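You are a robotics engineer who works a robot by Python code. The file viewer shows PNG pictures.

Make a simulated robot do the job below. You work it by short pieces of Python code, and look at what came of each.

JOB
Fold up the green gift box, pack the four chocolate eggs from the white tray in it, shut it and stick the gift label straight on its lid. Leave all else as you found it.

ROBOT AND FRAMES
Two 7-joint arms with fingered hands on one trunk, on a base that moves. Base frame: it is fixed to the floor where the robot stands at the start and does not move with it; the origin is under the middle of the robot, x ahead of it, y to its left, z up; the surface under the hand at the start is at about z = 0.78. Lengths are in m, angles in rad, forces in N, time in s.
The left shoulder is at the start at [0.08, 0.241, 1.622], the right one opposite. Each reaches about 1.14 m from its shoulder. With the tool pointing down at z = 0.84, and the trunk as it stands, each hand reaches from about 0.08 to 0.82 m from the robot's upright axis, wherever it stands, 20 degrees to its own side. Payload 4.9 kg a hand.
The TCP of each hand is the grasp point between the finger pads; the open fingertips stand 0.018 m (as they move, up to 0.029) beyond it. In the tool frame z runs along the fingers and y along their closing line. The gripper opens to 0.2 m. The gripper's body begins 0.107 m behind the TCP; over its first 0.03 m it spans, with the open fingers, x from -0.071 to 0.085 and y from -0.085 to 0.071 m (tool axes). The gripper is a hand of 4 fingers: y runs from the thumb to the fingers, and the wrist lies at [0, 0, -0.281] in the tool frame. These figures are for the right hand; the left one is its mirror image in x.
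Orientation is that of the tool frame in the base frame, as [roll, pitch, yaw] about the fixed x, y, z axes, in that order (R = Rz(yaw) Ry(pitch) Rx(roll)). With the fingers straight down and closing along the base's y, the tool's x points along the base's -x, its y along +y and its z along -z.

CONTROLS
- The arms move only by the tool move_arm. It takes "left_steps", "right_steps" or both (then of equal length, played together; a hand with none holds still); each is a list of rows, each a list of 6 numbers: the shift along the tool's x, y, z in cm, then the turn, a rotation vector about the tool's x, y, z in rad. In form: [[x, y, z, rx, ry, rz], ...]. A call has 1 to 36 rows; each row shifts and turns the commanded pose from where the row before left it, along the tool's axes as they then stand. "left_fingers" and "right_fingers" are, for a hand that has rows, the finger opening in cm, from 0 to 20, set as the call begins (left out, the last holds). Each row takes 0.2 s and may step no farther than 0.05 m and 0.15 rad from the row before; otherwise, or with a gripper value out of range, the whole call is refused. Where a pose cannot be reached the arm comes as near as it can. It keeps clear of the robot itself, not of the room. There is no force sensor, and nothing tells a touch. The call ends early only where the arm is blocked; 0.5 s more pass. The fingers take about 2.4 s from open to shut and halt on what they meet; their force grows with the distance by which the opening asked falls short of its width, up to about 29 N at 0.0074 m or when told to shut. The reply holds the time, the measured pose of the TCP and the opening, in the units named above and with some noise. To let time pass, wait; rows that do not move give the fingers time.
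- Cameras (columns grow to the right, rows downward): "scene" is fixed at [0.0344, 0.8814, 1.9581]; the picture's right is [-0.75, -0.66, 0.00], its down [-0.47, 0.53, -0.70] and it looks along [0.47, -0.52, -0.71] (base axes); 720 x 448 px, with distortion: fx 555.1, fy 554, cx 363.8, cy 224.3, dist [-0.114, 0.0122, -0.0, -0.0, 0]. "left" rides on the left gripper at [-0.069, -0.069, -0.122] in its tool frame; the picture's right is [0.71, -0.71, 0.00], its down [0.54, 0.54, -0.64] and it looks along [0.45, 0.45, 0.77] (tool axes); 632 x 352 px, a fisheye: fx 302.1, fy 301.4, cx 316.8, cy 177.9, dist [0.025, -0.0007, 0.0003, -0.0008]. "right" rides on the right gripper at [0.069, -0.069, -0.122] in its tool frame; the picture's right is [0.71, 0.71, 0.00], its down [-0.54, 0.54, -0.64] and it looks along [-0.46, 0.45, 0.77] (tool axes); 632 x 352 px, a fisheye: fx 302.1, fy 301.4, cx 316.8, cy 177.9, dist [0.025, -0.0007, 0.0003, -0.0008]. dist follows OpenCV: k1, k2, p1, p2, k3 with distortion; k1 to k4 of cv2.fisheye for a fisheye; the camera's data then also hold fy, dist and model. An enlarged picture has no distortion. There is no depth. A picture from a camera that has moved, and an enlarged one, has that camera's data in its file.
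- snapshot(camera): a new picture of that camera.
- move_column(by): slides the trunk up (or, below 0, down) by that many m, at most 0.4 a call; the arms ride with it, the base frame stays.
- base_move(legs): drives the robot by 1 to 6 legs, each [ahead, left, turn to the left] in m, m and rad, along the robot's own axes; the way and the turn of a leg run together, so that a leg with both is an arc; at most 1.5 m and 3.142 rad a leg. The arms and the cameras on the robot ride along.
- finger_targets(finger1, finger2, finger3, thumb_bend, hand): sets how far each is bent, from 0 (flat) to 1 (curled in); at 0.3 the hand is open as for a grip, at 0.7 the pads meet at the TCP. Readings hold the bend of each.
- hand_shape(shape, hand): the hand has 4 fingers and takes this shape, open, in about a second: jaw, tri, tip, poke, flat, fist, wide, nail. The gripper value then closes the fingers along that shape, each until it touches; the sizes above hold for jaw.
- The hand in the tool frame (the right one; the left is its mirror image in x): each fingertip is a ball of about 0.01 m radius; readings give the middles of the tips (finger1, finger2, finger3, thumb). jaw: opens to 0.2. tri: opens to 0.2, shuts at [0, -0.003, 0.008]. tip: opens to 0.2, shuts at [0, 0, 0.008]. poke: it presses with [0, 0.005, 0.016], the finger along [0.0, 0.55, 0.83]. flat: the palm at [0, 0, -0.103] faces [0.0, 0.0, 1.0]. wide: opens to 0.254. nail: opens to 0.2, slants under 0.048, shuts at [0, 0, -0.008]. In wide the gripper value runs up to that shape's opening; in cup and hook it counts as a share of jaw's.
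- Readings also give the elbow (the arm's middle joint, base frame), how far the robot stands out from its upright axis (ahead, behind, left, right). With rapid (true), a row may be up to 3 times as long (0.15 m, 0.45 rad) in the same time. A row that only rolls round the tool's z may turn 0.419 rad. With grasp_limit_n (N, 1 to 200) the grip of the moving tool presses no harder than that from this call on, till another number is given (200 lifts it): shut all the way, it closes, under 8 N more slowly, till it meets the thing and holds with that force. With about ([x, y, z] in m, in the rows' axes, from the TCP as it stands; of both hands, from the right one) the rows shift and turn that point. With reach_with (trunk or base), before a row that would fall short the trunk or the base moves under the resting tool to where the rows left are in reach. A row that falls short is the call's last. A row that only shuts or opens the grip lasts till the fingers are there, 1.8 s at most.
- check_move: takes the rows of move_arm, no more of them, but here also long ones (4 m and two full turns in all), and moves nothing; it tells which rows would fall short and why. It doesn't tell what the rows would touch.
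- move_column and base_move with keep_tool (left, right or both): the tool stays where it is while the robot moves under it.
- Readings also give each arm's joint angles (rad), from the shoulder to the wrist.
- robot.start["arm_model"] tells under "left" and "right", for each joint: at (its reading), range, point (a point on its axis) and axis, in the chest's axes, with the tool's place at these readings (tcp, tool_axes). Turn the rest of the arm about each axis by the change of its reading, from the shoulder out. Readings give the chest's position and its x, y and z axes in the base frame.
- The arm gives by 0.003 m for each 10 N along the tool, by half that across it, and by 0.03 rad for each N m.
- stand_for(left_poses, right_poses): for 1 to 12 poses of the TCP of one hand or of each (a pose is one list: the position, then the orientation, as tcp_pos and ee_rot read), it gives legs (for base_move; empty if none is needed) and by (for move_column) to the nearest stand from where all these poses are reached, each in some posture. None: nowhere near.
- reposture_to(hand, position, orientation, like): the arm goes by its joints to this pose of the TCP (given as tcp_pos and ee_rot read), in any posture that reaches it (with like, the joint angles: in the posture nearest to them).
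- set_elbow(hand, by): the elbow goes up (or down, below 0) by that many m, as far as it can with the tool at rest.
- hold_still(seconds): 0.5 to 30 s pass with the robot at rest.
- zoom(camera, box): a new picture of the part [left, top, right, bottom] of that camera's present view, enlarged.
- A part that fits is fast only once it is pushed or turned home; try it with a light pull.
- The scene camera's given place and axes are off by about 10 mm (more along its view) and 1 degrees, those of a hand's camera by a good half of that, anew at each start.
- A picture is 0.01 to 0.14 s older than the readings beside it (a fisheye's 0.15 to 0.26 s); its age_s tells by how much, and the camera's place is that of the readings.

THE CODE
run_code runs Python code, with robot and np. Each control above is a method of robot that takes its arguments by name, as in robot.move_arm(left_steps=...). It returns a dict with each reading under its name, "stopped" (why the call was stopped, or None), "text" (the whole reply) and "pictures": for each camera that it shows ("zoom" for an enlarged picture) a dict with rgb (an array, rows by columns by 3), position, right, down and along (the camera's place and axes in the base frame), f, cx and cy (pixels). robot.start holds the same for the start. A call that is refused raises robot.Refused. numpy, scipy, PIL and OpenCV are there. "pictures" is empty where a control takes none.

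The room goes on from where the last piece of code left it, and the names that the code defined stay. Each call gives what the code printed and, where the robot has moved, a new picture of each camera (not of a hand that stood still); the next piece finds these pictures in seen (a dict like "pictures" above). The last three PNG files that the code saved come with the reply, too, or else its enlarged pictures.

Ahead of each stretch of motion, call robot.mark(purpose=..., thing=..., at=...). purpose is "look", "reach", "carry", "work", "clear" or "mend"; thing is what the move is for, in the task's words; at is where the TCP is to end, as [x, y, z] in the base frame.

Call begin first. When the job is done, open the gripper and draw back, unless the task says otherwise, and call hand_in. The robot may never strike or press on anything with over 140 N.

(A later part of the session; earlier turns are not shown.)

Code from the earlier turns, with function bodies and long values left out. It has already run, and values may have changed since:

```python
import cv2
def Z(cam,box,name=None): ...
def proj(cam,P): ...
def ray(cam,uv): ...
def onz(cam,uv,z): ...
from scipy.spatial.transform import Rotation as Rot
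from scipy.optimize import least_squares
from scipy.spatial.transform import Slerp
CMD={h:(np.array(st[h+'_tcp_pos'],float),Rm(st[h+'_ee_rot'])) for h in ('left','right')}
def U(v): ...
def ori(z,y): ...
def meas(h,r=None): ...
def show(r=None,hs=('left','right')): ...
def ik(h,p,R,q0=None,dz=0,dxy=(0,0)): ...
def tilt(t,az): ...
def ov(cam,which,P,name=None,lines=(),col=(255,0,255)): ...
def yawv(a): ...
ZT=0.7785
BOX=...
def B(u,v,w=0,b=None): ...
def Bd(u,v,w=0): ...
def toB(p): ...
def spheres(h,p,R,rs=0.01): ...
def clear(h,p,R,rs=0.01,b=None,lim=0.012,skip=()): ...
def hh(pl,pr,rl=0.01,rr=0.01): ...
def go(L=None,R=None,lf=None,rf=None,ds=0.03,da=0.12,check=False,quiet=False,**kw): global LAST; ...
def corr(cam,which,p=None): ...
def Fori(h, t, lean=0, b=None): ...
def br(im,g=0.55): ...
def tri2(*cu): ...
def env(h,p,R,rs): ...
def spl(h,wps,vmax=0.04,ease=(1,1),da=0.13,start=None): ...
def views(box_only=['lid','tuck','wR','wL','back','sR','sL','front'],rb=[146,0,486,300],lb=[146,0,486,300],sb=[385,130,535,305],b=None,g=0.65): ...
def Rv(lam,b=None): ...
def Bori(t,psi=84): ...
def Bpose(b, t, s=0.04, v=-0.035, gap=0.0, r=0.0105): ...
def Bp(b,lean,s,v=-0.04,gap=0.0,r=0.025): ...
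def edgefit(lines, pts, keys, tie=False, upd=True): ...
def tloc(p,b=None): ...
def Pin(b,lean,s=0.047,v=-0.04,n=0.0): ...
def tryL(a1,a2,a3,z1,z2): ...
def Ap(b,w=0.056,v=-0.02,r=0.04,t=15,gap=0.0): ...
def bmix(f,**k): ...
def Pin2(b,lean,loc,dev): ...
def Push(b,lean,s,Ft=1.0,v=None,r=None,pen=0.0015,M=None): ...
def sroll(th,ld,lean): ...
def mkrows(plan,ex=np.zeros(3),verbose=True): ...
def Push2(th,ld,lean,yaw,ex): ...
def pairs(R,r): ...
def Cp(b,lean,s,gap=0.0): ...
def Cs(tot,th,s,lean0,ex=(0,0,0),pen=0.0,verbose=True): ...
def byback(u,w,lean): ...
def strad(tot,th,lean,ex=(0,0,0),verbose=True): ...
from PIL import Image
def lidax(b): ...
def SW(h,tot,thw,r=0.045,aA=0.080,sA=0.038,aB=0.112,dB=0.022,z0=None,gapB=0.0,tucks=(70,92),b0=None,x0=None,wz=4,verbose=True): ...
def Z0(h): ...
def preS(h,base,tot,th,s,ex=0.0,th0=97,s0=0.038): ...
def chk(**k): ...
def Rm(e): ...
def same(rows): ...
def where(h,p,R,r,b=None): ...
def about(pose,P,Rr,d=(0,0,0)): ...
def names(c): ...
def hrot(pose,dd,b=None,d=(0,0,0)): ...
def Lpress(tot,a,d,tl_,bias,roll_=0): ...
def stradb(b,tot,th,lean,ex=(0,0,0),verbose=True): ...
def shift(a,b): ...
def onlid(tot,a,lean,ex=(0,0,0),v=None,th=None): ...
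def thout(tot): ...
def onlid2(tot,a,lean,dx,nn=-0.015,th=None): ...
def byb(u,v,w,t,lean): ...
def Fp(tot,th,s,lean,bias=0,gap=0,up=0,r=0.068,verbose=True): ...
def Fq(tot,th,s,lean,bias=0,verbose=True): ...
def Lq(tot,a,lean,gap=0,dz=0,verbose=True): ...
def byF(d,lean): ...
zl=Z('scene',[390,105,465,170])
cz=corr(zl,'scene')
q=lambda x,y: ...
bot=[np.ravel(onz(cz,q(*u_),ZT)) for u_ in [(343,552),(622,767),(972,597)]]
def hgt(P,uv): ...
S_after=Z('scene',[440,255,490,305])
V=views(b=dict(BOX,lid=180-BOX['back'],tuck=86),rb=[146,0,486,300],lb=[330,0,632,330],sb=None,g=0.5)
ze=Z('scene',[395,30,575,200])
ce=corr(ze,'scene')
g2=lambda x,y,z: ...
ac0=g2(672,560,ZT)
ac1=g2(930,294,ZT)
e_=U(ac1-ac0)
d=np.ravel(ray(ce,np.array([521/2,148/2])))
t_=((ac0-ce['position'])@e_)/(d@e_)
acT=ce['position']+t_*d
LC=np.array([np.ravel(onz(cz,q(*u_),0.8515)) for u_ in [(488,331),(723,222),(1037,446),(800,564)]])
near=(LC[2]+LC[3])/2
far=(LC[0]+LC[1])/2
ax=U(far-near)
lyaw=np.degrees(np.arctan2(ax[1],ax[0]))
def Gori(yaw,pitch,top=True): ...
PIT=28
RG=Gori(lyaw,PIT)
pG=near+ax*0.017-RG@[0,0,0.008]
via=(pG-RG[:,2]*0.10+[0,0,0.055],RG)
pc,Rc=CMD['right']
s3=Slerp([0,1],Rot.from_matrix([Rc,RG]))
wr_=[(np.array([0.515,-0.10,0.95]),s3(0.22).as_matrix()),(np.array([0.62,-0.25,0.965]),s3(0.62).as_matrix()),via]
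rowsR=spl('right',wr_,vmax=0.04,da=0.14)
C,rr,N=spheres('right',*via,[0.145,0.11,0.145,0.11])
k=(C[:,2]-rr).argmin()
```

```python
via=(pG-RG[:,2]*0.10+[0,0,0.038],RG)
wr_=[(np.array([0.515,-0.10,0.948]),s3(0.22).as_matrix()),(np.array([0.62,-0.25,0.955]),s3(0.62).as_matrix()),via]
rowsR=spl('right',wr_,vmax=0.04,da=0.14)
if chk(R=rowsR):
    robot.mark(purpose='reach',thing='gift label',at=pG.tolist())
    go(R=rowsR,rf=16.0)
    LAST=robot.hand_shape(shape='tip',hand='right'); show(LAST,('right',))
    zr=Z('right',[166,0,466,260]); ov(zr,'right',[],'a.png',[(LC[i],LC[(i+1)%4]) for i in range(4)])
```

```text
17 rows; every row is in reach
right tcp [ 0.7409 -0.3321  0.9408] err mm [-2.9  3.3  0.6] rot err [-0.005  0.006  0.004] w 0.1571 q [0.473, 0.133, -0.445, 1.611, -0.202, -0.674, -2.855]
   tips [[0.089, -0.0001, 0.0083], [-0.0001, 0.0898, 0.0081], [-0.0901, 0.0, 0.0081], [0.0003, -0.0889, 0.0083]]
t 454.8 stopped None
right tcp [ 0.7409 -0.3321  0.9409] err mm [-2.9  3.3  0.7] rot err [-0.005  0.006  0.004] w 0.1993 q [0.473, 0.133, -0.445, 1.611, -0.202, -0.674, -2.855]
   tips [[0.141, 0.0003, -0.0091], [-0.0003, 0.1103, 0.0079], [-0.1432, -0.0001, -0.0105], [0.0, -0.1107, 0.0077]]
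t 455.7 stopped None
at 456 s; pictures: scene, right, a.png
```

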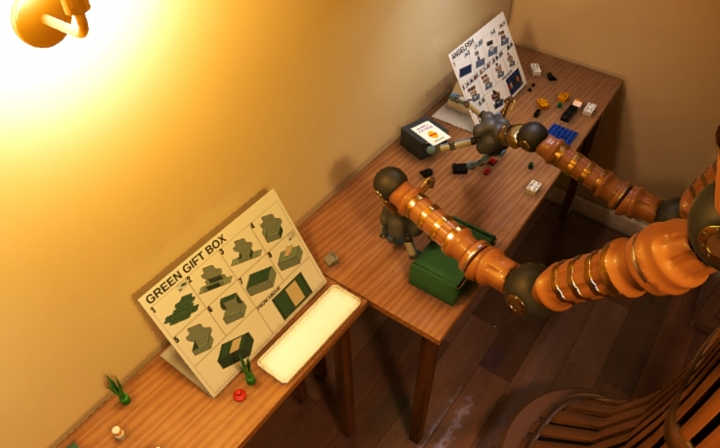

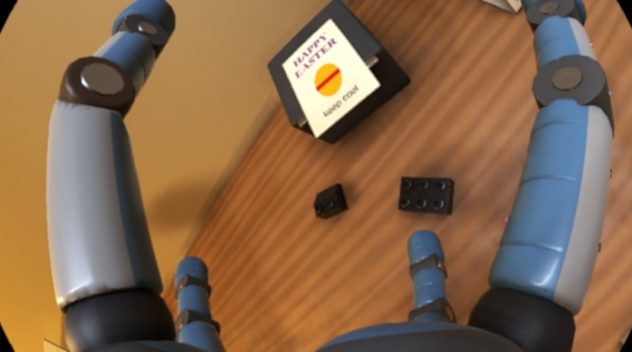

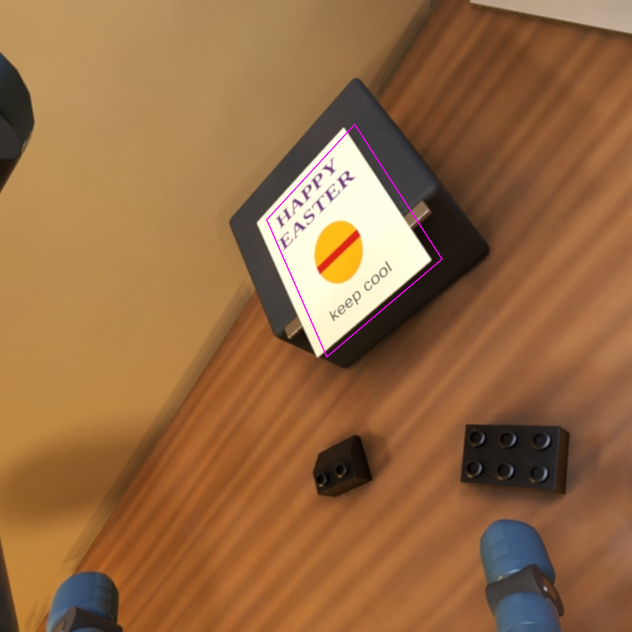

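```python
def quad(z,guess,w=7,chan=None):
    # refine a bright quadrilateral's corners by fitting lines to its edges
    im=z['rgb'].astype(np.float32); g=im.min(2) if chan is None else im[...,chan]
    from scipy.ndimage import map_coordinates
    G=np.array(guess,float); L=[]; cen=G.mean(0)
    for i in range(4):
        A_,B_=G[i],G[(i+1)%4]; t=U(B_-A_); nrm=np.array([t[1],-t[0]]); nrm*=np.sign(nrm@((A_+B_)/2-cen)); P=[]
        for f_ in np.linspace(0.08,0.92,40):
            c0=A_+(B_-A_)*f_; ss=np.linspace(-w,w,4*w+1); pr_=map_coordinates(g,[(c0[1]+ss*nrm[1]),(c0[0]+ss*nrm[0])],order=1)
            hi,lo=pr_[:4].mean(),pr_[-4:].mean()
            if hi-lo<35: continue
            fr=np.clip((pr_-lo)/(hi-lo),0,1); P.append(c0+nrm*(-w+fr.mean()*2*w))
        P=np.array(P,np.float32); vx,vy,x0,y0=cv2.fitLine(P,cv2.DIST_HUBER,0.5,0.01,0.01).ravel(); L.append((np.array([x0,y0]),np.array([vx,vy])))
    out=[]
    for i in range(4):
        (p1,d1),(p2,d2)=L[i-1],L[i]; s=np.linalg.solve(np.c_[d1,-d2],p2-p1); out.append(p1+d1*s[0])
    return np.array(out)
qr=quad(zr,[(257,222),(344,128),(431,260),(318,357)]); qs=quad(zl,[q(*u_) for u_ in [(488,331),(723,222),(1037,446),(800,564)]])
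print(qr.round(1),qs.round(1))
cr_=corr(zr,'right')
T3=[tri2((cr_,a),(cz,b)) for a,b in zip(qr,qs)]; print(T3)
C3=np.array([t[0] for t in T3]); print(np.round(np.linalg.norm(C3-np.roll(C3,1,0),axis=1),4))
for zz_ in (0.85,0.853,0.856):
    C=np.array([np.ravel(onz(cr_,a,zz_)) for a in qr]); print(zz_,np.round((C[2]+C[3])/2,4),np.round(np.linalg.norm(C-np.roll(C,1,0),axis=1),4),np.degrees(np.arctan2(*(C[0]+C[1]-C[2]-C[3])[1::-1])))
print('dispenser foot',onz(cr_,np.array([489,251.]),ZT),onz(cr_,np.array([345,368.]),ZT),bot)
print('brick',[np.round(np.ravel(onz(cr_,np.array(u_,float),ZT+0.019)),3).tolist() for u_ in [(466,425),(556,428),(554,488),(461,482)]])
```

```text
[[256.  222.2]
 [343.1 126.6]
 [431.3 259.7]
 [316.4 357.9]] [[243.4 165.9]
 [361.1 110.7]
 [519.5 223. ]
 [400.  282.6]]
[(array([ 0.9378, -0.3331,  0.8572]), [1.2, 1.2]), (array([ 0.9223, -0.4069,  0.8578]), [1.0, 1.0]), (array([ 0.8116, -0.3855,  0.8564]), [1.5, 1.5]), (array([ 0.8267, -0.3109,  0.8559]), [1.5, 1.5])]
[0.1133 0.0754 0.1128 0.0761]
0.85 [ 0.8261 -0.3472  0.85  ] [0.1183 0.0784 0.1181 0.0786] -11.05838650520841
0.853 [ 0.8237 -0.3477  0.853 ] [0.1166 0.0773 0.1164 0.0775] -11.058386505208391
0.856 [ 0.8212 -0.3482  0.856 ] [0.1149 0.0761 0.1147 0.0763] -11.058386505208423
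dispenser foot [ 0.8461749 -0.4121388  0.7785   ] [ 0.86912834 -0.29624461  0.7785    ] [array([ 0.96913556, -0.32212983,  0.7785    ]), array([ 0.86399029, -0.3009751 ,  0.7785    ]), array([ 0.84003557, -0.41241187,  0.7785    ])]
brick [[0.767, -0.336, 0.798], [0.734, -0.367, 0.798], [0.713, -0.347, 0.798], [0.745, -0.314, 0.798]]
at 456 s; pictures: none, as the robot has not moved
```

```python
near=np.array([0.8215,-0.348,0.8545]); lyaw=-11.3; ax=yawv(lyaw)
RG=Gori(lyaw,PIT); pG=near+ax*0.017-RG@[0,0,0.008]; offG=np.array([0.002,-0.0028,-0.0006])
pc,Rc=CMD['right']
w1=(pG-RG[:,2]*0.045+[0,0,0.012]+offG,RG); w2=(pG+offG,RG)
rowsR=spl('right',[w1,w2],vmax=0.0135)
for k,w in enumerate(rowsR):
    rr_=max(0.03,0.11-0.0078*(k+0.5)); C,rr,N=spheres('right',w[0],w[1],[0.145,rr_,0.145,rr_]); j=(C[:,2]-rr).argmin(); print(k,round(rr_,3),N[j],np.round(C[j],3),round(C[j,2]-rr[j]-ZT-0.023,3))
if chk(R=rowsR):
    robot.mark(purpose='reach',thing='gift label',at=pG.tolist())
    go(R=rowsR,rf=4.0)
    zr=Z('right',[216,0,436,220]); Image.fromarray(zr['rgb']).save('a.png')
    zs=Z('scene',[400,105,480,170]); Image.fromarray(zs['rgb']).resize((1440,900),Image.LANCZOS).save('b.png')
```

```text
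0 0.106 f2.2 [ 0.706 -0.327  0.838] 0.026
1 0.098 f2.2 [ 0.718 -0.33   0.836] 0.024
2 0.09 f2.2 [ 0.731 -0.332  0.835] 0.022
3 0.083 f2.2 [ 0.743 -0.335  0.833] 0.02
4 0.075 f2.2 [ 0.755 -0.337  0.831] 0.019
5 0.067 f2.2 [ 0.768 -0.34   0.83 ] 0.017
6 0.059 f2.2 [ 0.781 -0.342  0.829] 0.016
7 0.052 f2.2 [ 0.794 -0.345  0.827] 0.015
8 0.044 f2.2 [ 0.807 -0.347  0.826] 0.014
9 0.036 f2.1 [ 0.798 -0.346  0.827] 0.012
10 0.03 f2.0 [ 0.765 -0.339  0.827] 0.013
11 rows; every row is in reach
right tcp [ 0.8313 -0.3508  0.8572] err mm [-1.9  1.9 -0.5] rot err [-0.004  0.005  0.002] w 0.0447 q [0.391, 0.384, -0.466, 1.091, -0.33, -0.412, -2.58]
   tips [[0.1441, 0.0003, -0.0114], [0.0005, 0.0214, 0.0044], [-0.1455, -0.0003, -0.0123], [0.0002, -0.0297, 0.0063]]
t 458.6 stopped None
at 459 s; pictures: scene, right, a.png, b.png
```

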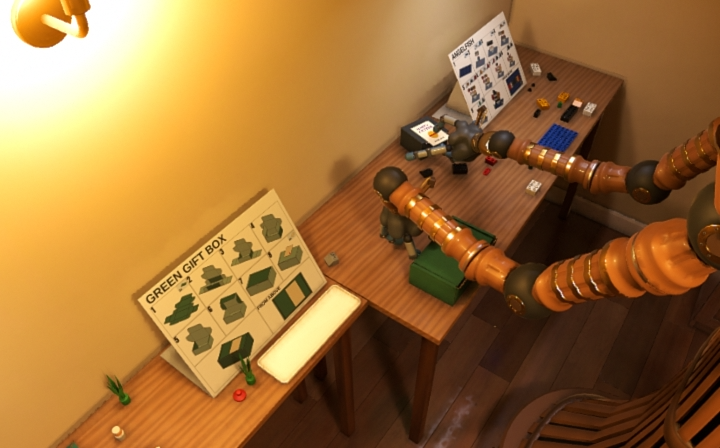

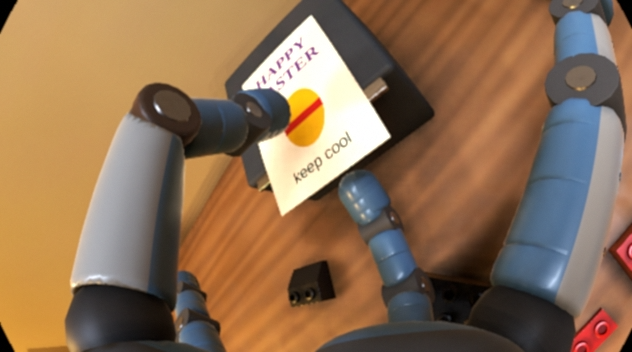

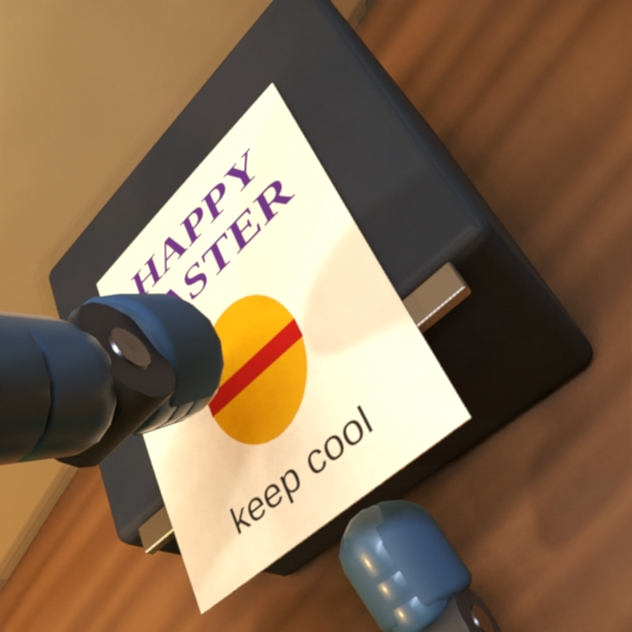

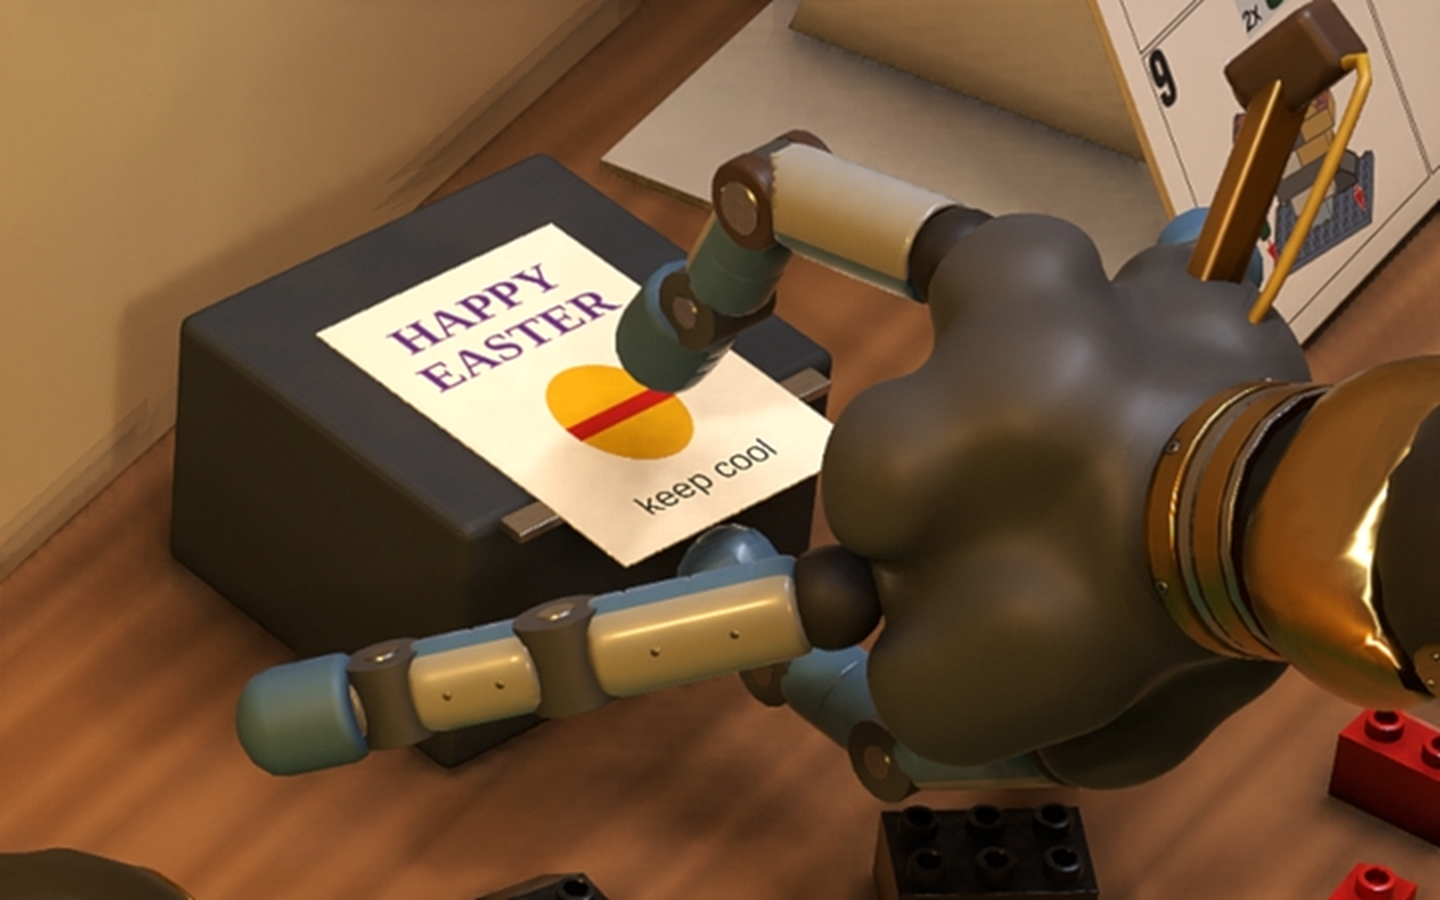

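```python
LW,LL=0.076,0.115
LP=np.array([(LL,LW/2,0),(LL,-LW/2,0),(0,-LW/2,0),(0,LW/2,0)])
def labfit(obs,x0):
    def mk(x): return x[:3],Rot.from_euler('xyz',x[3:],degrees=True).as_matrix()
    def f(x):
        p_,R_=mk(x); r=[]
        for which,c_,i,uv in obs:
            cc=corr(c_,which); P=p_+R_@LP[i]; r+=list((proj(cc,P)-np.array(uv))/c_['f']*np.linalg.norm(P-cc['position'])*1000*(0.3 if which=='scene' else 1))
        return np.array(r)
    s=least_squares(f,x0,x_scale=[.001]*3+[1]*3); print('label',np.round(s.x,4).tolist(),np.round(s.fun,1).tolist()); return mk(s.x),s.x
(pL,RL),xL=labfit([('right',zr,0,(96,286)),('right',zr,1,(272,83)),('right',zr,2,(471,417)),('right',zr,3,(201,614))],np.r_[near,0,0,lyaw])
p,R=meas('right')
for nm,t in (('thumb',[0,-0.011,0.008]),('f2',[0,0.011,0.008])): print(nm,np.round(RL.T@(p+R@t-pL)*1000,1))
```

```text
label [0.8221, -0.348, 0.8555, 0.2523, 0.4175, -10.6758] [0.2, -0.4, -0.2, 0.2, 0.0, -0.2, 0.0, 0.3]
thumb [21.8 -1.1  7.7]
f2 [ 11.5  -1.2 -11.7]
at 459 s; pictures: none, as the robot has not moved
```

```python
pc,Rc=CMD['right']
robot.mark(purpose='reach',thing='gift label',at=pc.tolist())
go(R=[(pc+[0,0,0.0015],Rc,1),(pc+[0,0,0.0015],Rc,4)],rf=0.0,grasp_limit_n=12)
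zr=Z('right',[216,0,436,220]); Image.fromarray(zr['rgb']).save('a.png')
zs=Z('scene',[400,105,480,170]); Image.fromarray(zs['rgb']).resize((1440,900),Image.LANCZOS).save('b.png')
```

```text
right tcp [ 0.8312 -0.3495  0.8583] err mm [-2.   3.2 -0.9] rot err [-0.004  0.005  0.002] w 0.0021 q [0.394, 0.382, -0.468, 1.096, -0.325, -0.415, -2.585]
   tips [[0.1445, -0.0005, -0.0124], [-0.0001, 0.0099, 0.0083], [-0.1463, -0.0001, -0.0147], [0.0004, -0.0116, 0.0082]]
t 460.1 stopped None
at 460 s; pictures: scene, right, a.png, b.png
```

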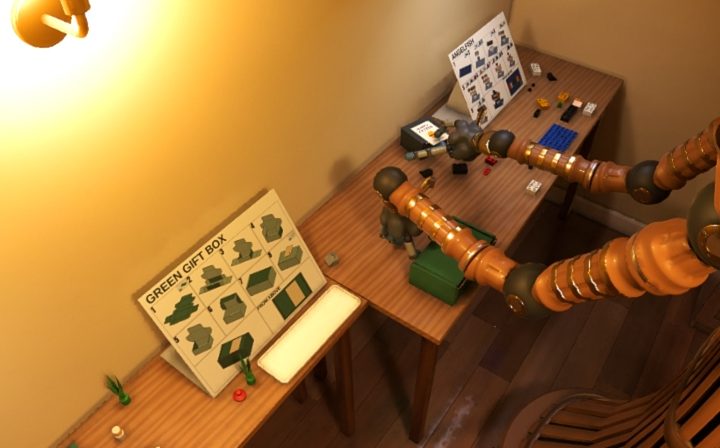

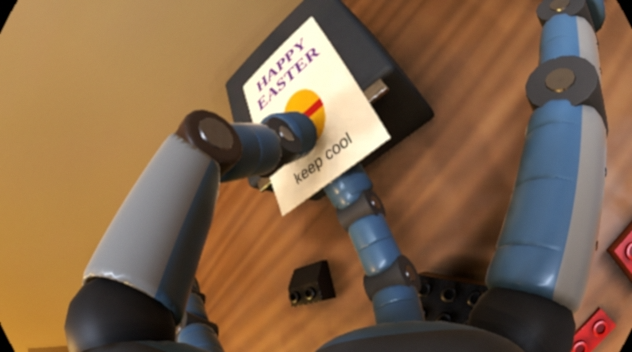

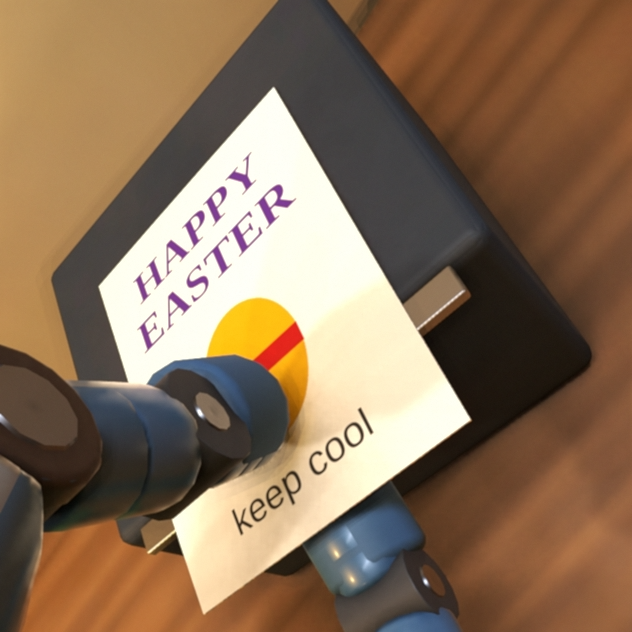

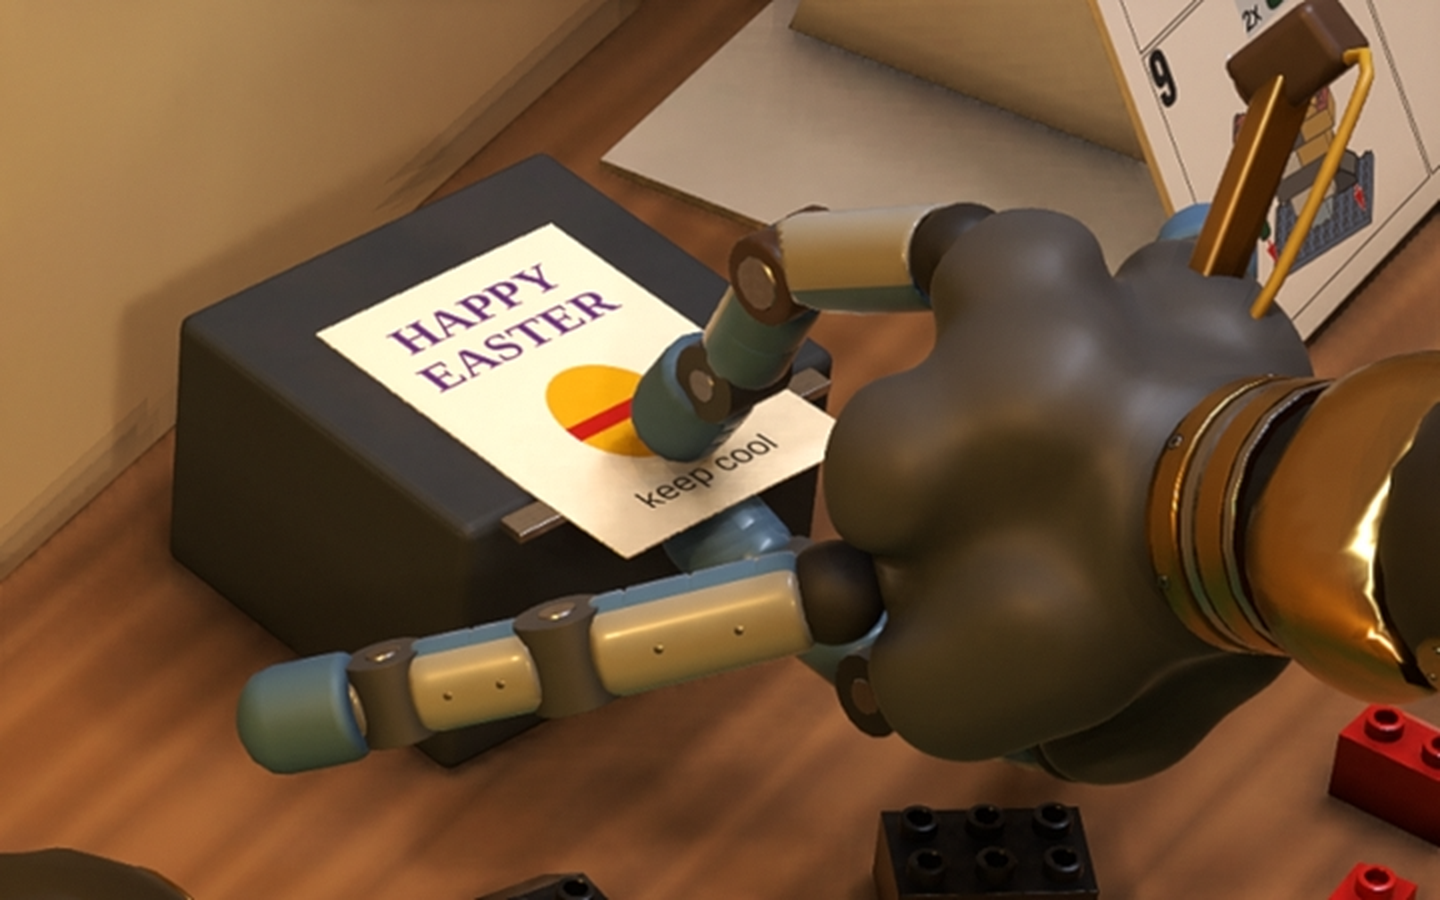

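```python
pc,Rc=CMD['right']
w1=(pc+ax*0.003+[0,0,0.015],Rc); w2=(pc+ax*0.008+[0,0,0.040],Rc)
robot.mark(purpose='work',thing='gift label (peel it off the dispenser)',at=w2[0].tolist())
go(R=[(*w1,2),(*w2,3)])
zr=Z('right',[216,0,436,220]); Image.fromarray(zr['rgb']).save('a.png')
zs=Z('scene',[400,100,480,165]); Image.fromarray(zs['rgb']).resize((1440,900),Image.LANCZOS).save('b.png')
```

```text
right tcp [ 0.8394 -0.3505  0.8995] err mm [-1.7  3.8  0.3] rot err [-0.005  0.007  0.002] w 0.0001 q [0.426, 0.391, -0.501, 1.187, -0.251, -0.504, -2.651]
   tips [[0.1241, 0.0005, 0.003], [0.0007, 0.0058, 0.0082], [-0.1192, 0.0005, 0.0042], [-0.0006, -0.0089, 0.0072]]
t 461.6 stopped None
at 462 s; pictures: scene, right, a.png, b.png
```

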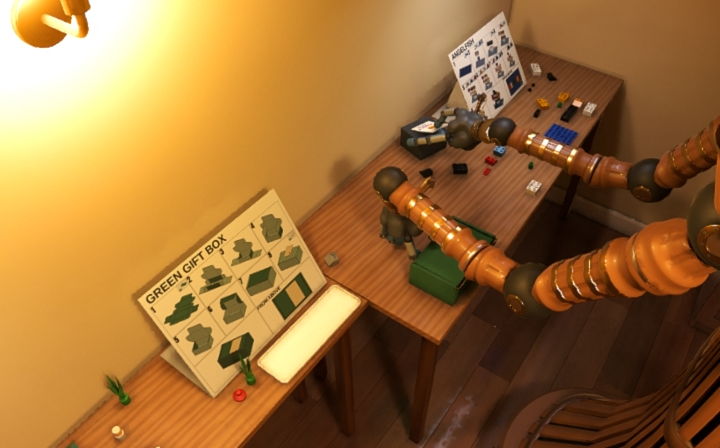

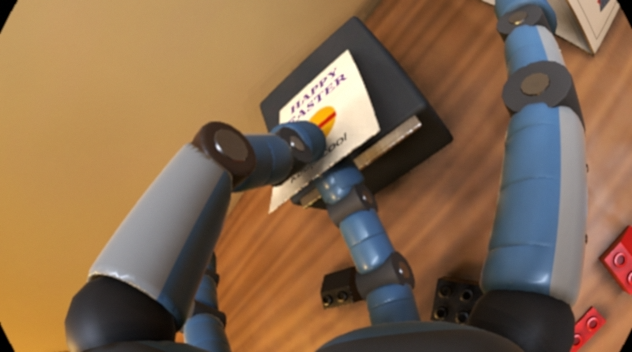

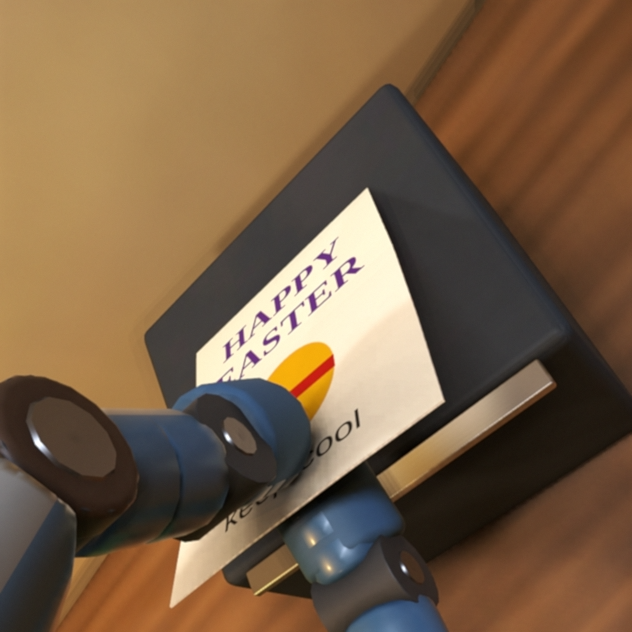

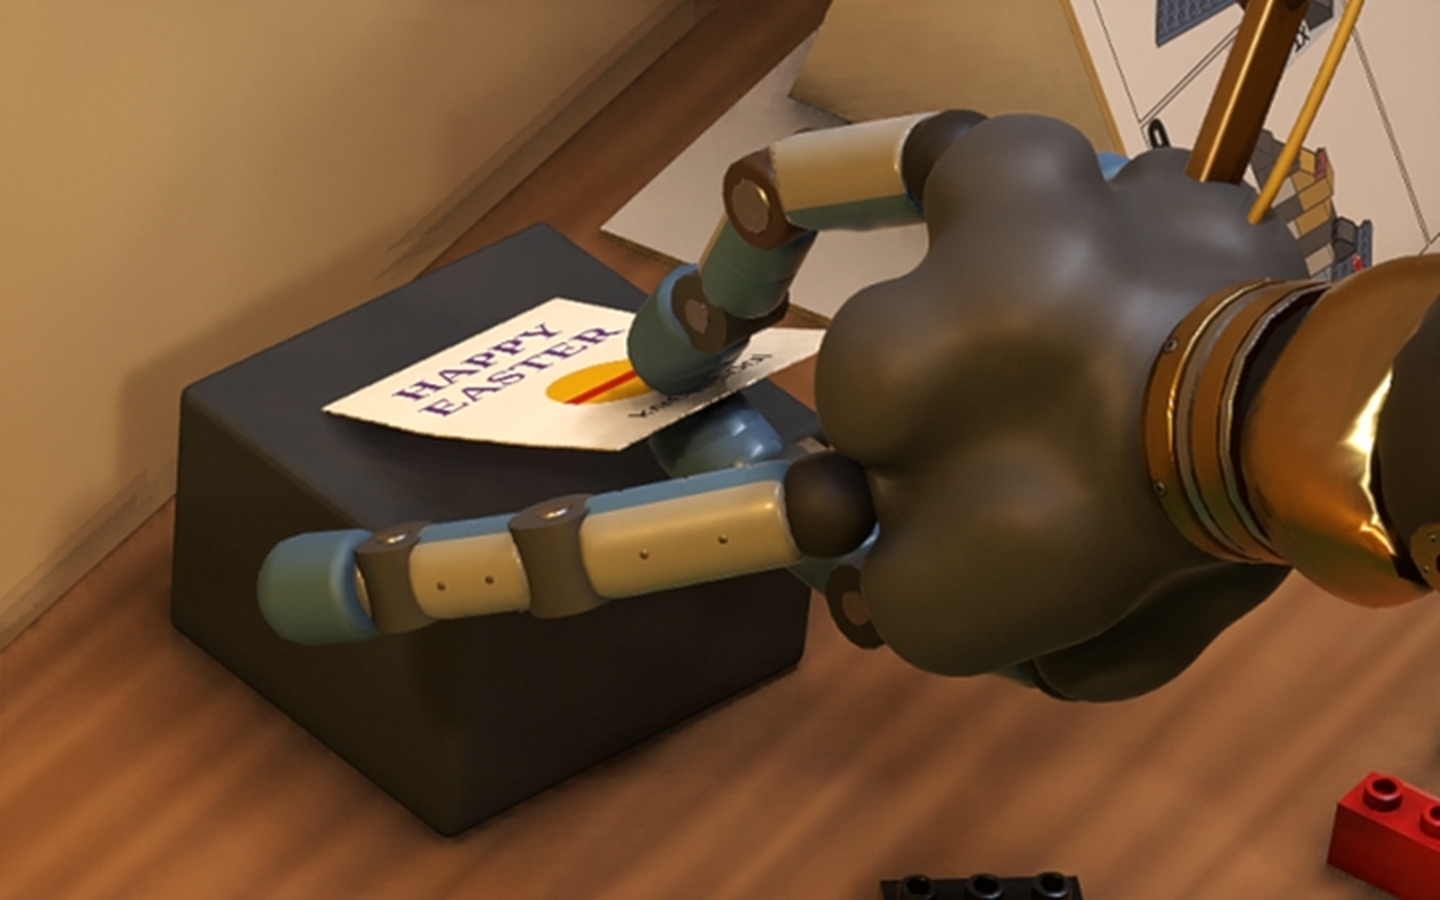

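```python
pc,Rc=CMD['right']
RH=Gori(BOX['yaw'],PIT); HOV=(B(-0.04,0,0.175)-RH@[0,0,0.008],RH)
s3=Slerp([0,1],Rot.from_matrix([Rc,RH]))
wr_=[(pc+ax*0.004+[0,0,0.04],Rc),(np.array([0.78,-0.33,0.975]),s3(0.1).as_matrix()),(np.array([0.56,-0.15,0.975]),s3(0.7).as_matrix()),HOV]
rowsR=spl('right',wr_,vmax=0.036)
rowsR=[(pc+[0,0,0.008],Rc,1)]+rowsR
RLh=Fori('left',50,0); LH=(B(0.05,0.125,0.15),RLh)
pl,Rl=CMD['left']; s4=Slerp([0,1],Rot.from_matrix([Rl,RLh]))
wl_=[(pl+Bd(0.012,0.004,0.02),s4(0.05).as_matrix()),(B(0.115,0.06,0.135),s4(0.5).as_matrix()),LH]
rowsL=spl('left',wl_,vmax=0.02)
rowsL=rowsL+[rowsL[-1]]*(len(rowsR)-len(rowsL))
rsT=[0.145,0.01,0.145,0.01]
for k,(a1,a2) in enumerate(zip(rowsL,rowsR)):
    print(k,clear('left',a1[0],a1[1],0.04 if k<2 else 0.022,None,0.015),env('left',a1[0],a1[1],0.03)[1],'|',np.round(a2[0],3),clear('right',a2[0],a2[1],rsT,None,0.03),hh(a1[:2],a2[:2],0.025,rsT))
ok=chk(L=rowsL,R=rowsR)
r=robot.hold_still(seconds=0.5); print(r['right_fingertips'],r['right_grip_width'])
```

```text
0 {'back': (10, 'f4.2'), 'lid': (10, 'f4.2')} 1000 | [ 0.841 -0.354  0.907] {} (224, 'cam', 'body')
1 {} 1000 | [ 0.844 -0.355  0.919] {} (235, 'cam', 'body')
2 {} 1000 | [ 0.842 -0.354  0.947] {} (255, 'cam', 'body')
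3 {} 1000 | [ 0.813 -0.344  0.967] {} (270, 'f1.0', 'f3.2')
4 {} 1000 | [ 0.778 -0.329  0.975] {} (259, 'f1.0', 'f3.2')
5 {} 237 | [ 0.75  -0.314  0.975] {} (249, 'f1.1', 'f3.2')
6 {} 190 | [ 0.721 -0.295  0.975] {} (237, 'f1.1', 'f3.2')
7 {} 192 | [ 0.692 -0.275  0.975] {} (223, 'f1.2', 'f3.2')
8 {} 194 | [ 0.664 -0.253  0.975] {} (209, 'f1.2', 'f3.2')
9 {} 203 | [ 0.636 -0.229  0.975] {} (194, 'f1.2', 'f3.2')
10 {} 205 | [ 0.61  -0.205  0.975] {} (172, 'f1.2', 'f3.2')
11 {} 205 | [ 0.586 -0.18   0.975] {} (145, 'f1.2', 'f3.2')
12 {} 205 | [ 0.563 -0.154  0.975] {} (118, 'f4.2', 'f3.2')
13 {} 205 | [ 0.543 -0.128  0.974] {} (93, 'f4.2', 'f3.2')
14 {} 205 | [ 0.524 -0.1    0.972] {} (69, 'f4.1', 'f3.2')
15 {} 205 | [ 0.507 -0.07   0.968] {} (50, 'f4.1', 'f3.2')
16 {} 205 | [ 0.49  -0.039  0.964] {} (39, 'f4.1', 'f3.2')
17 {} 205 | [ 0.476 -0.007  0.959] {} (43, 'f4.0', 'f3.2')
18 {} 205 | [0.469 0.008 0.957] {} (49, 'f4.0', 'f3.2')
19 rows; every row is in reach
[[0.1209, 0.0001, 0.0048], [0.0007, 0.0058, 0.0082], [-0.116, 0.0003, 0.0061], [-0.0006, -0.0089, 0.0072]] 0.0001
at 462 s; pictures: scene
```

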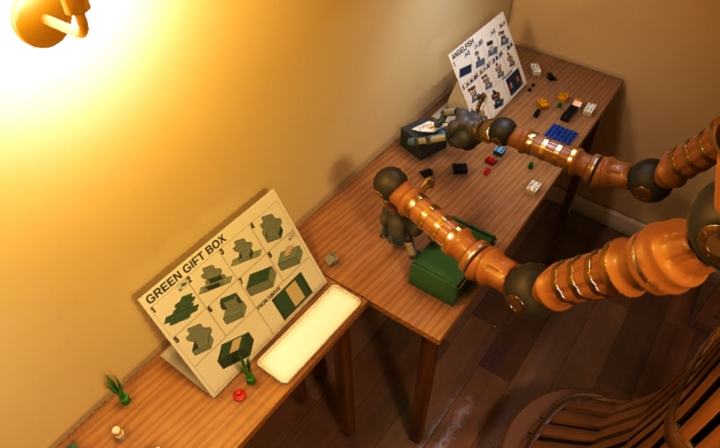

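```python
LH=(B(0.06,0.125,0.15),RLh)
wl_=[(pl+Bd(0.012,0.004,0.02),s4(0.05).as_matrix()),(B(0.118,0.06,0.135),s4(0.5).as_matrix()),LH]
rowsL=spl('left',wl_,vmax=0.018); rowsL=rowsL+[rowsL[-1]]*(len(rowsR)-len(rowsL))
if chk(L=rowsL,R=rowsR):
    robot.mark(purpose='carry',thing='gift label',at=HOV[0].tolist())
    go(L=rowsL,R=rowsR,lf=2.4)
    V=views(box_only=['lid','back','front','sL','sR'],rb=[166,0,466,300],lb=[166,0,506,260],sb=[405,205,515,310],g=0.6)
```

```text
19 rows; every row is in reach
left tcp [0.563  0.1429 0.9278] err mm [ 0.2 -0.5 -0.7] rot err [-0.004  0.001 -0.001] w 0.0229 q [-0.03, 0.253, 0.3, 1.534, 0.822, -1.829, 0.838]
   tips [[-0.0211, 0.0007, 0.0088], [-0.0001, 0.0222, 0.0083], [0.0221, -0.0003, 0.0079], [-0.0003, -0.0222, 0.0078]]
right tcp [0.4665 0.0104 0.9602] err mm [-2.9  2.6  2.9] rot err [0.002 0.005 0.005] w 0.0001 q [1.035, 0.6, -2.316, 2.075, -0.621, -1.358, -1.759]
   tips [[0.1158, 0.0002, 0.0072], [0.0007, 0.0058, 0.0082], [-0.115, 0.0001, 0.0063], [-0.0006, -0.0089, 0.0072]]
t 469.4 stopped None
at 469 s; pictures: scene, right, left, a.png, b.png, c.png
```

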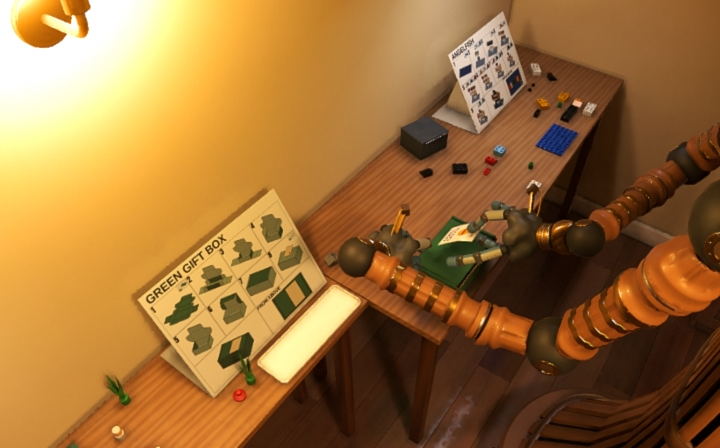

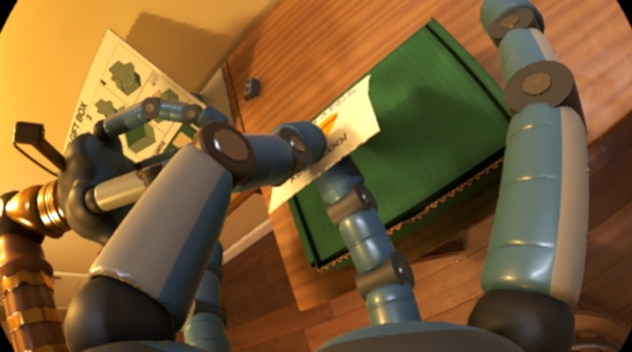

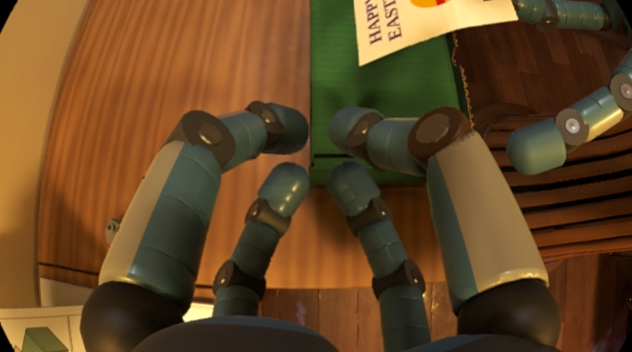

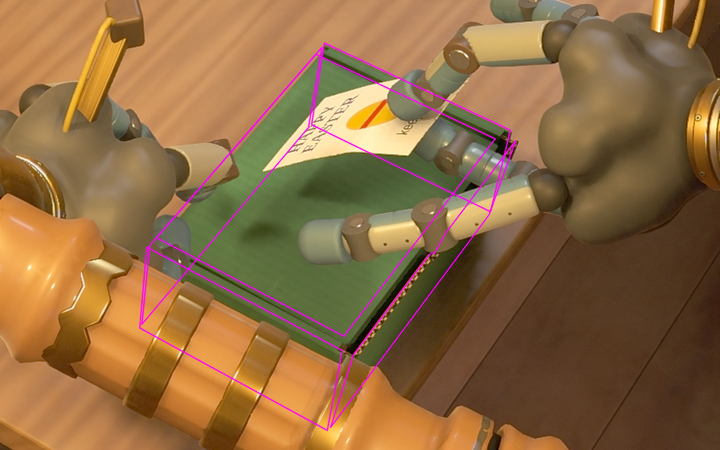

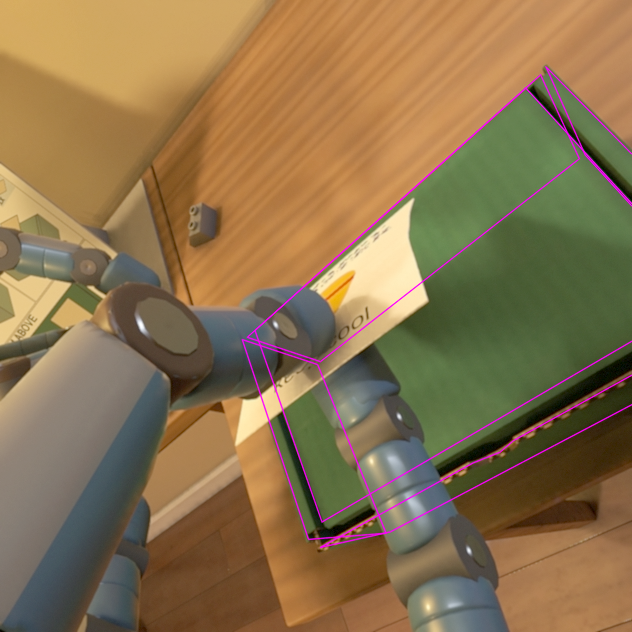

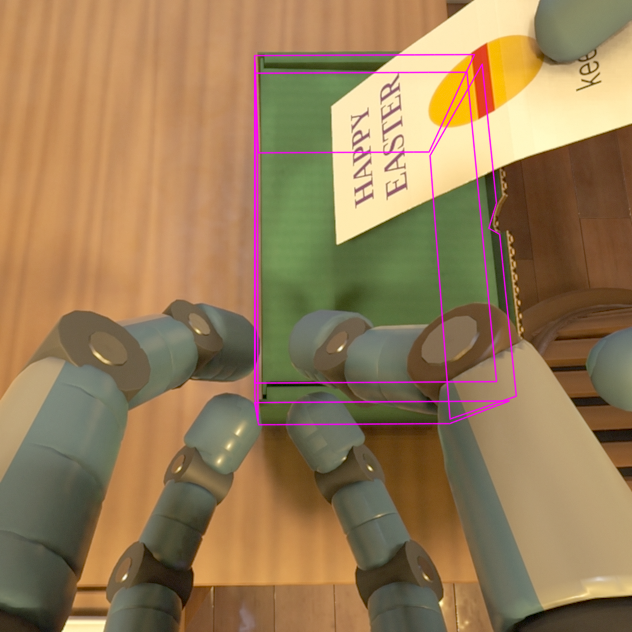

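```python
zS=Z('scene',[425,208,505,258]); zL=Z('left',[296,0,436,110]); zL2=Z('left',[440,0,560,90]); zR=Z('right',[256,50,406,225])
Image.fromarray(br(zS['rgb'],0.7)).resize((1440,900),Image.LANCZOS).save('a.png')
Image.fromarray(np.hstack([br(zL['rgb'],0.7),br(zL2['rgb'],0.7)])).save('b.png')
Image.fromarray(br(zR['rgb'],0.7)).save('c.png')
cr,cl,cs=[corr(V[k],k) for k in ('right','left','scene')]
def tb(*a):
    P,e=tri2(*a); print(np.round(toB(P)*1000,1),e); return P
FL=tb((cl,(337,244)),(cs,(263,171))); FRt=tb((cl,(331,106)),(cr,(414,198)),(cs,(302,121))); NL=tb((cs,(408,156)),(cr,(236,445)))
print('pinch',np.round(toB(meas('right')[0]+meas('right')[1]@[0,-0.0015,0.008])*1000,1))
```

```text
[ 27.5  41.4 115.9] [1.9, 1.9]
[ 32.3 -29.6 109.5] [10.6, 4.7, 13.5]
[-58.7  42.3 184.3] [1.0, 1.0]
pinch [-42.    2.9 179.2]
at 469 s; pictures: a.png, b.png, c.png
```

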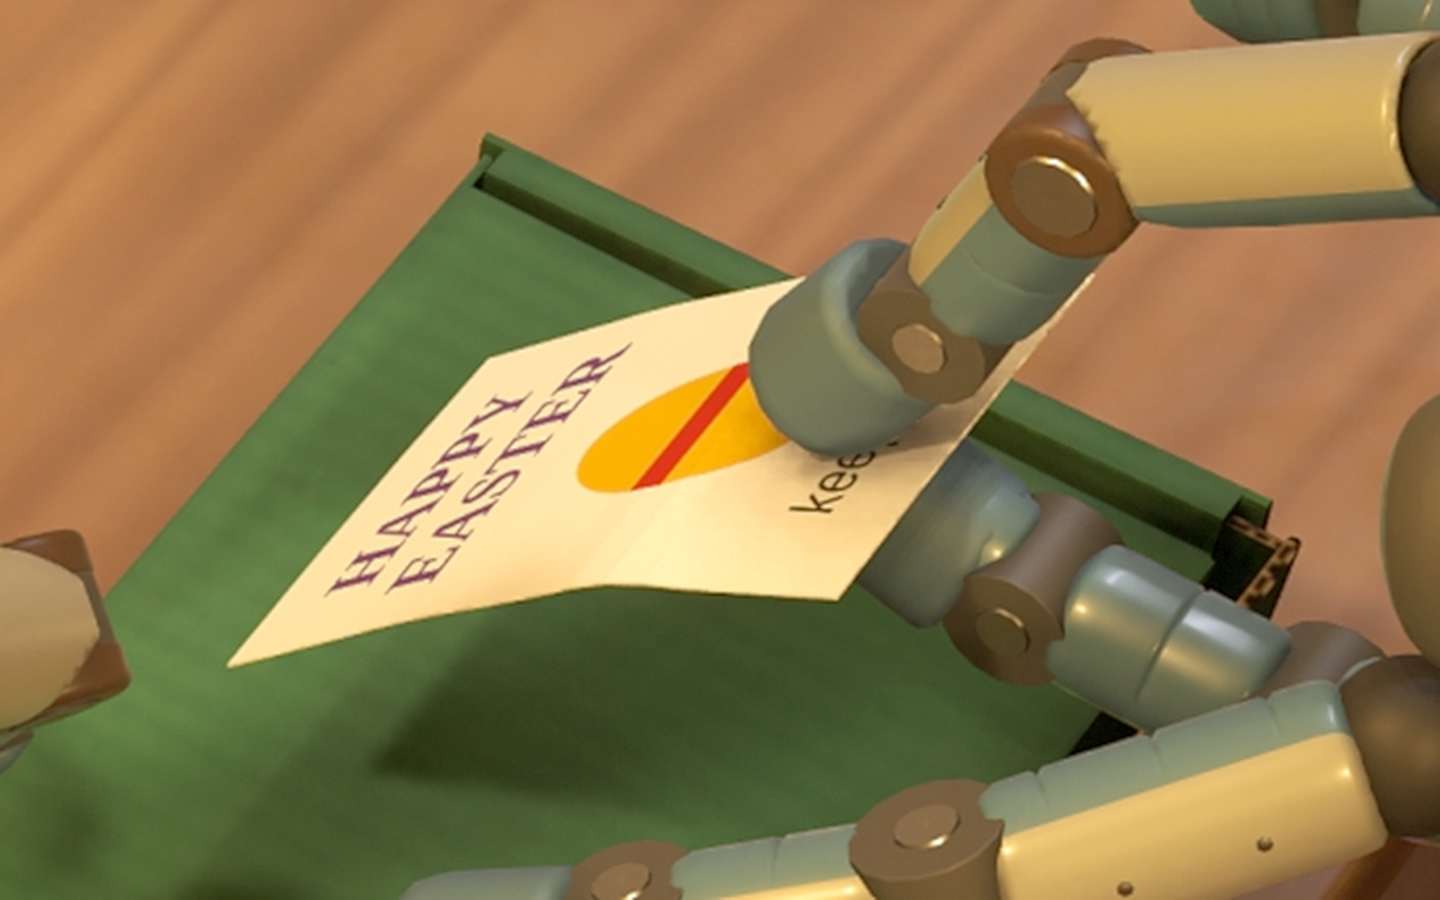

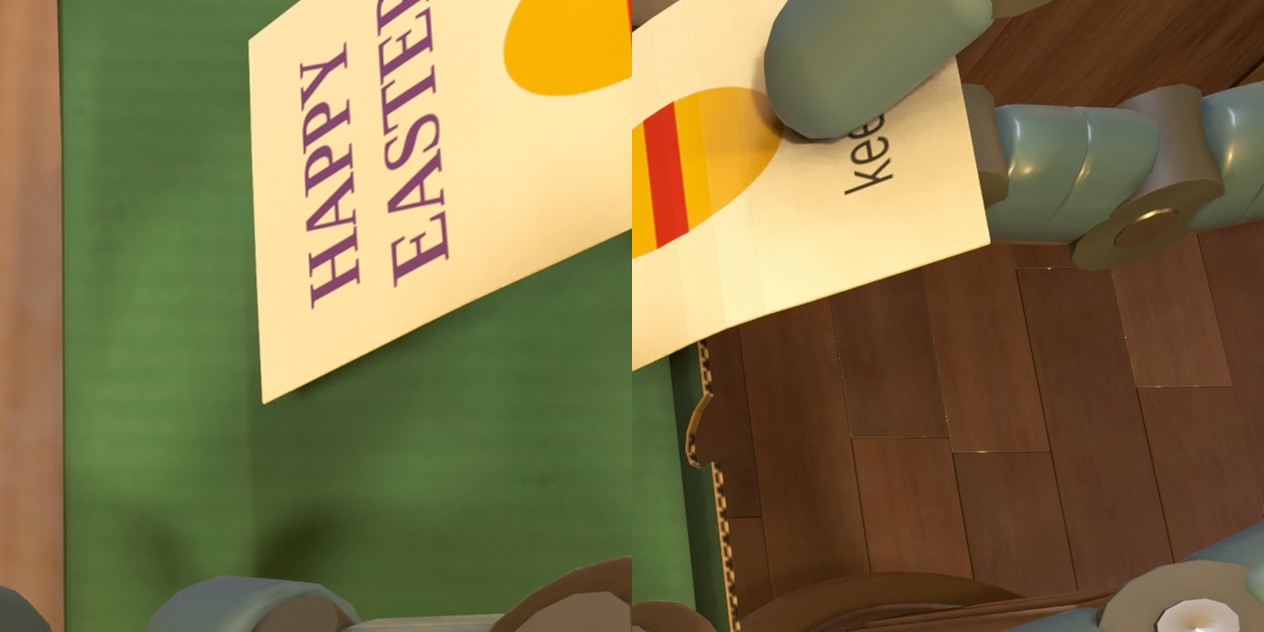

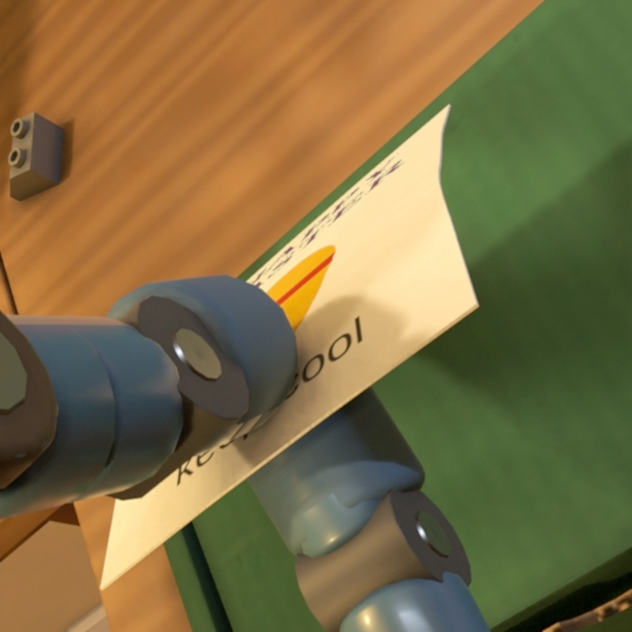

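```python
cS,cL1,cL2,cR=corr(zS,'scene'),corr(zL,'left'),corr(zL2,'left'),corr(zR,'right')
h2=lambda x,y:(x/2,y/2)
print('far left');  FL=tb((cL1,(263,403)),(cS,h2(228,666)))
print('far right'); FRt=tb((cL1,(249,40)),(cR,(449,105))); tb((cR,(449,105)),(cS,h2(490,358))); tb((cL1,(249,40)),(cS,h2(490,358)))
print('near left'); NL=tb((cL2,(358,243)),(cR,(101,591))); tb((cS,h2(838,601)),(cR,(101,591)))
print('near right'); NR=tb((cR,(479,307)),(cS,h2(1096,272)))
# lid edges
zt=ZT+0.0805
print('lid back edge L',[np.round(toB(np.ravel(onz(cL1,np.array(u_,float),zt)))*1000,1).tolist() for u_ in [(59,20),(65,560)]])
print('lid front edge L',[np.round(toB(np.ravel(onz(cL2,np.array(u_,float),zt)))*1000,1).tolist() for u_ in [(38,370),(68,600)]])
print('lid R',[np.round(toB(np.ravel(onz(cr,np.array(u_,float),zt)))*1000,1).tolist() for u_ in [(527,87),(320,527),(630,360),(625,200),(285,425)]])
print('lid S',[np.round(toB(np.ravel(onz(cS,np.array(h2(*u_),float),zt)))*1000,1).tolist() for u_ in [(474,187),(1212,560),(1075,750),(110,595)]])
print('lid Lv',[np.round(toB(np.ravel(onz(cl,np.array(u_,float),zt)))*1000,1).tolist() for u_ in [(262,70),(380,71),(264,383),(385,383)]])
```

```text
far left
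[ 27.6  41.5 115.8] [1.9, 1.9]
far right
[ 27.6 -34.5 118.1] [0.3, 0.3]
[ 29.1 -33.8 115.1] [1.2, 1.2]
[ 27.4 -32.1 118. ] [1.5, 1.5]
near left
[-60.7  39.6 188.3] [0.6, 0.6]
[-58.9  42.5 184.5] [0.8, 0.8]
near right
[-58.5 -34.8 183.8] [0.6, 0.6]
lid back edge L [[64.3, -77.0, 80.5], [63.3, 53.6, 80.5]]
lid front edge L [[-66.2, -20.1, 80.5], [-68.3, 53.5, 80.5]]
lid R [[65.2, -97.8, 80.5], [-65.3, 98.1, 80.5], [-69.3, -63.6, 80.5], [-12.9, -96.3, 80.5], [-3.7, 97.9, 80.5]]
lid S [[61.8, -95.2, 80.5], [-67.4, -90.6, 80.5], [-68.4, -44.2, 80.5], [63.1, 12.1, 80.5]]
lid Lv [[62.6, -97.2, 80.5], [-9.0, -96.1, 80.5], [62.2, 98.3, 80.5], [-2.3, 98.7, 80.5]]
at 469 s; pictures: none, as the robot has not moved
```

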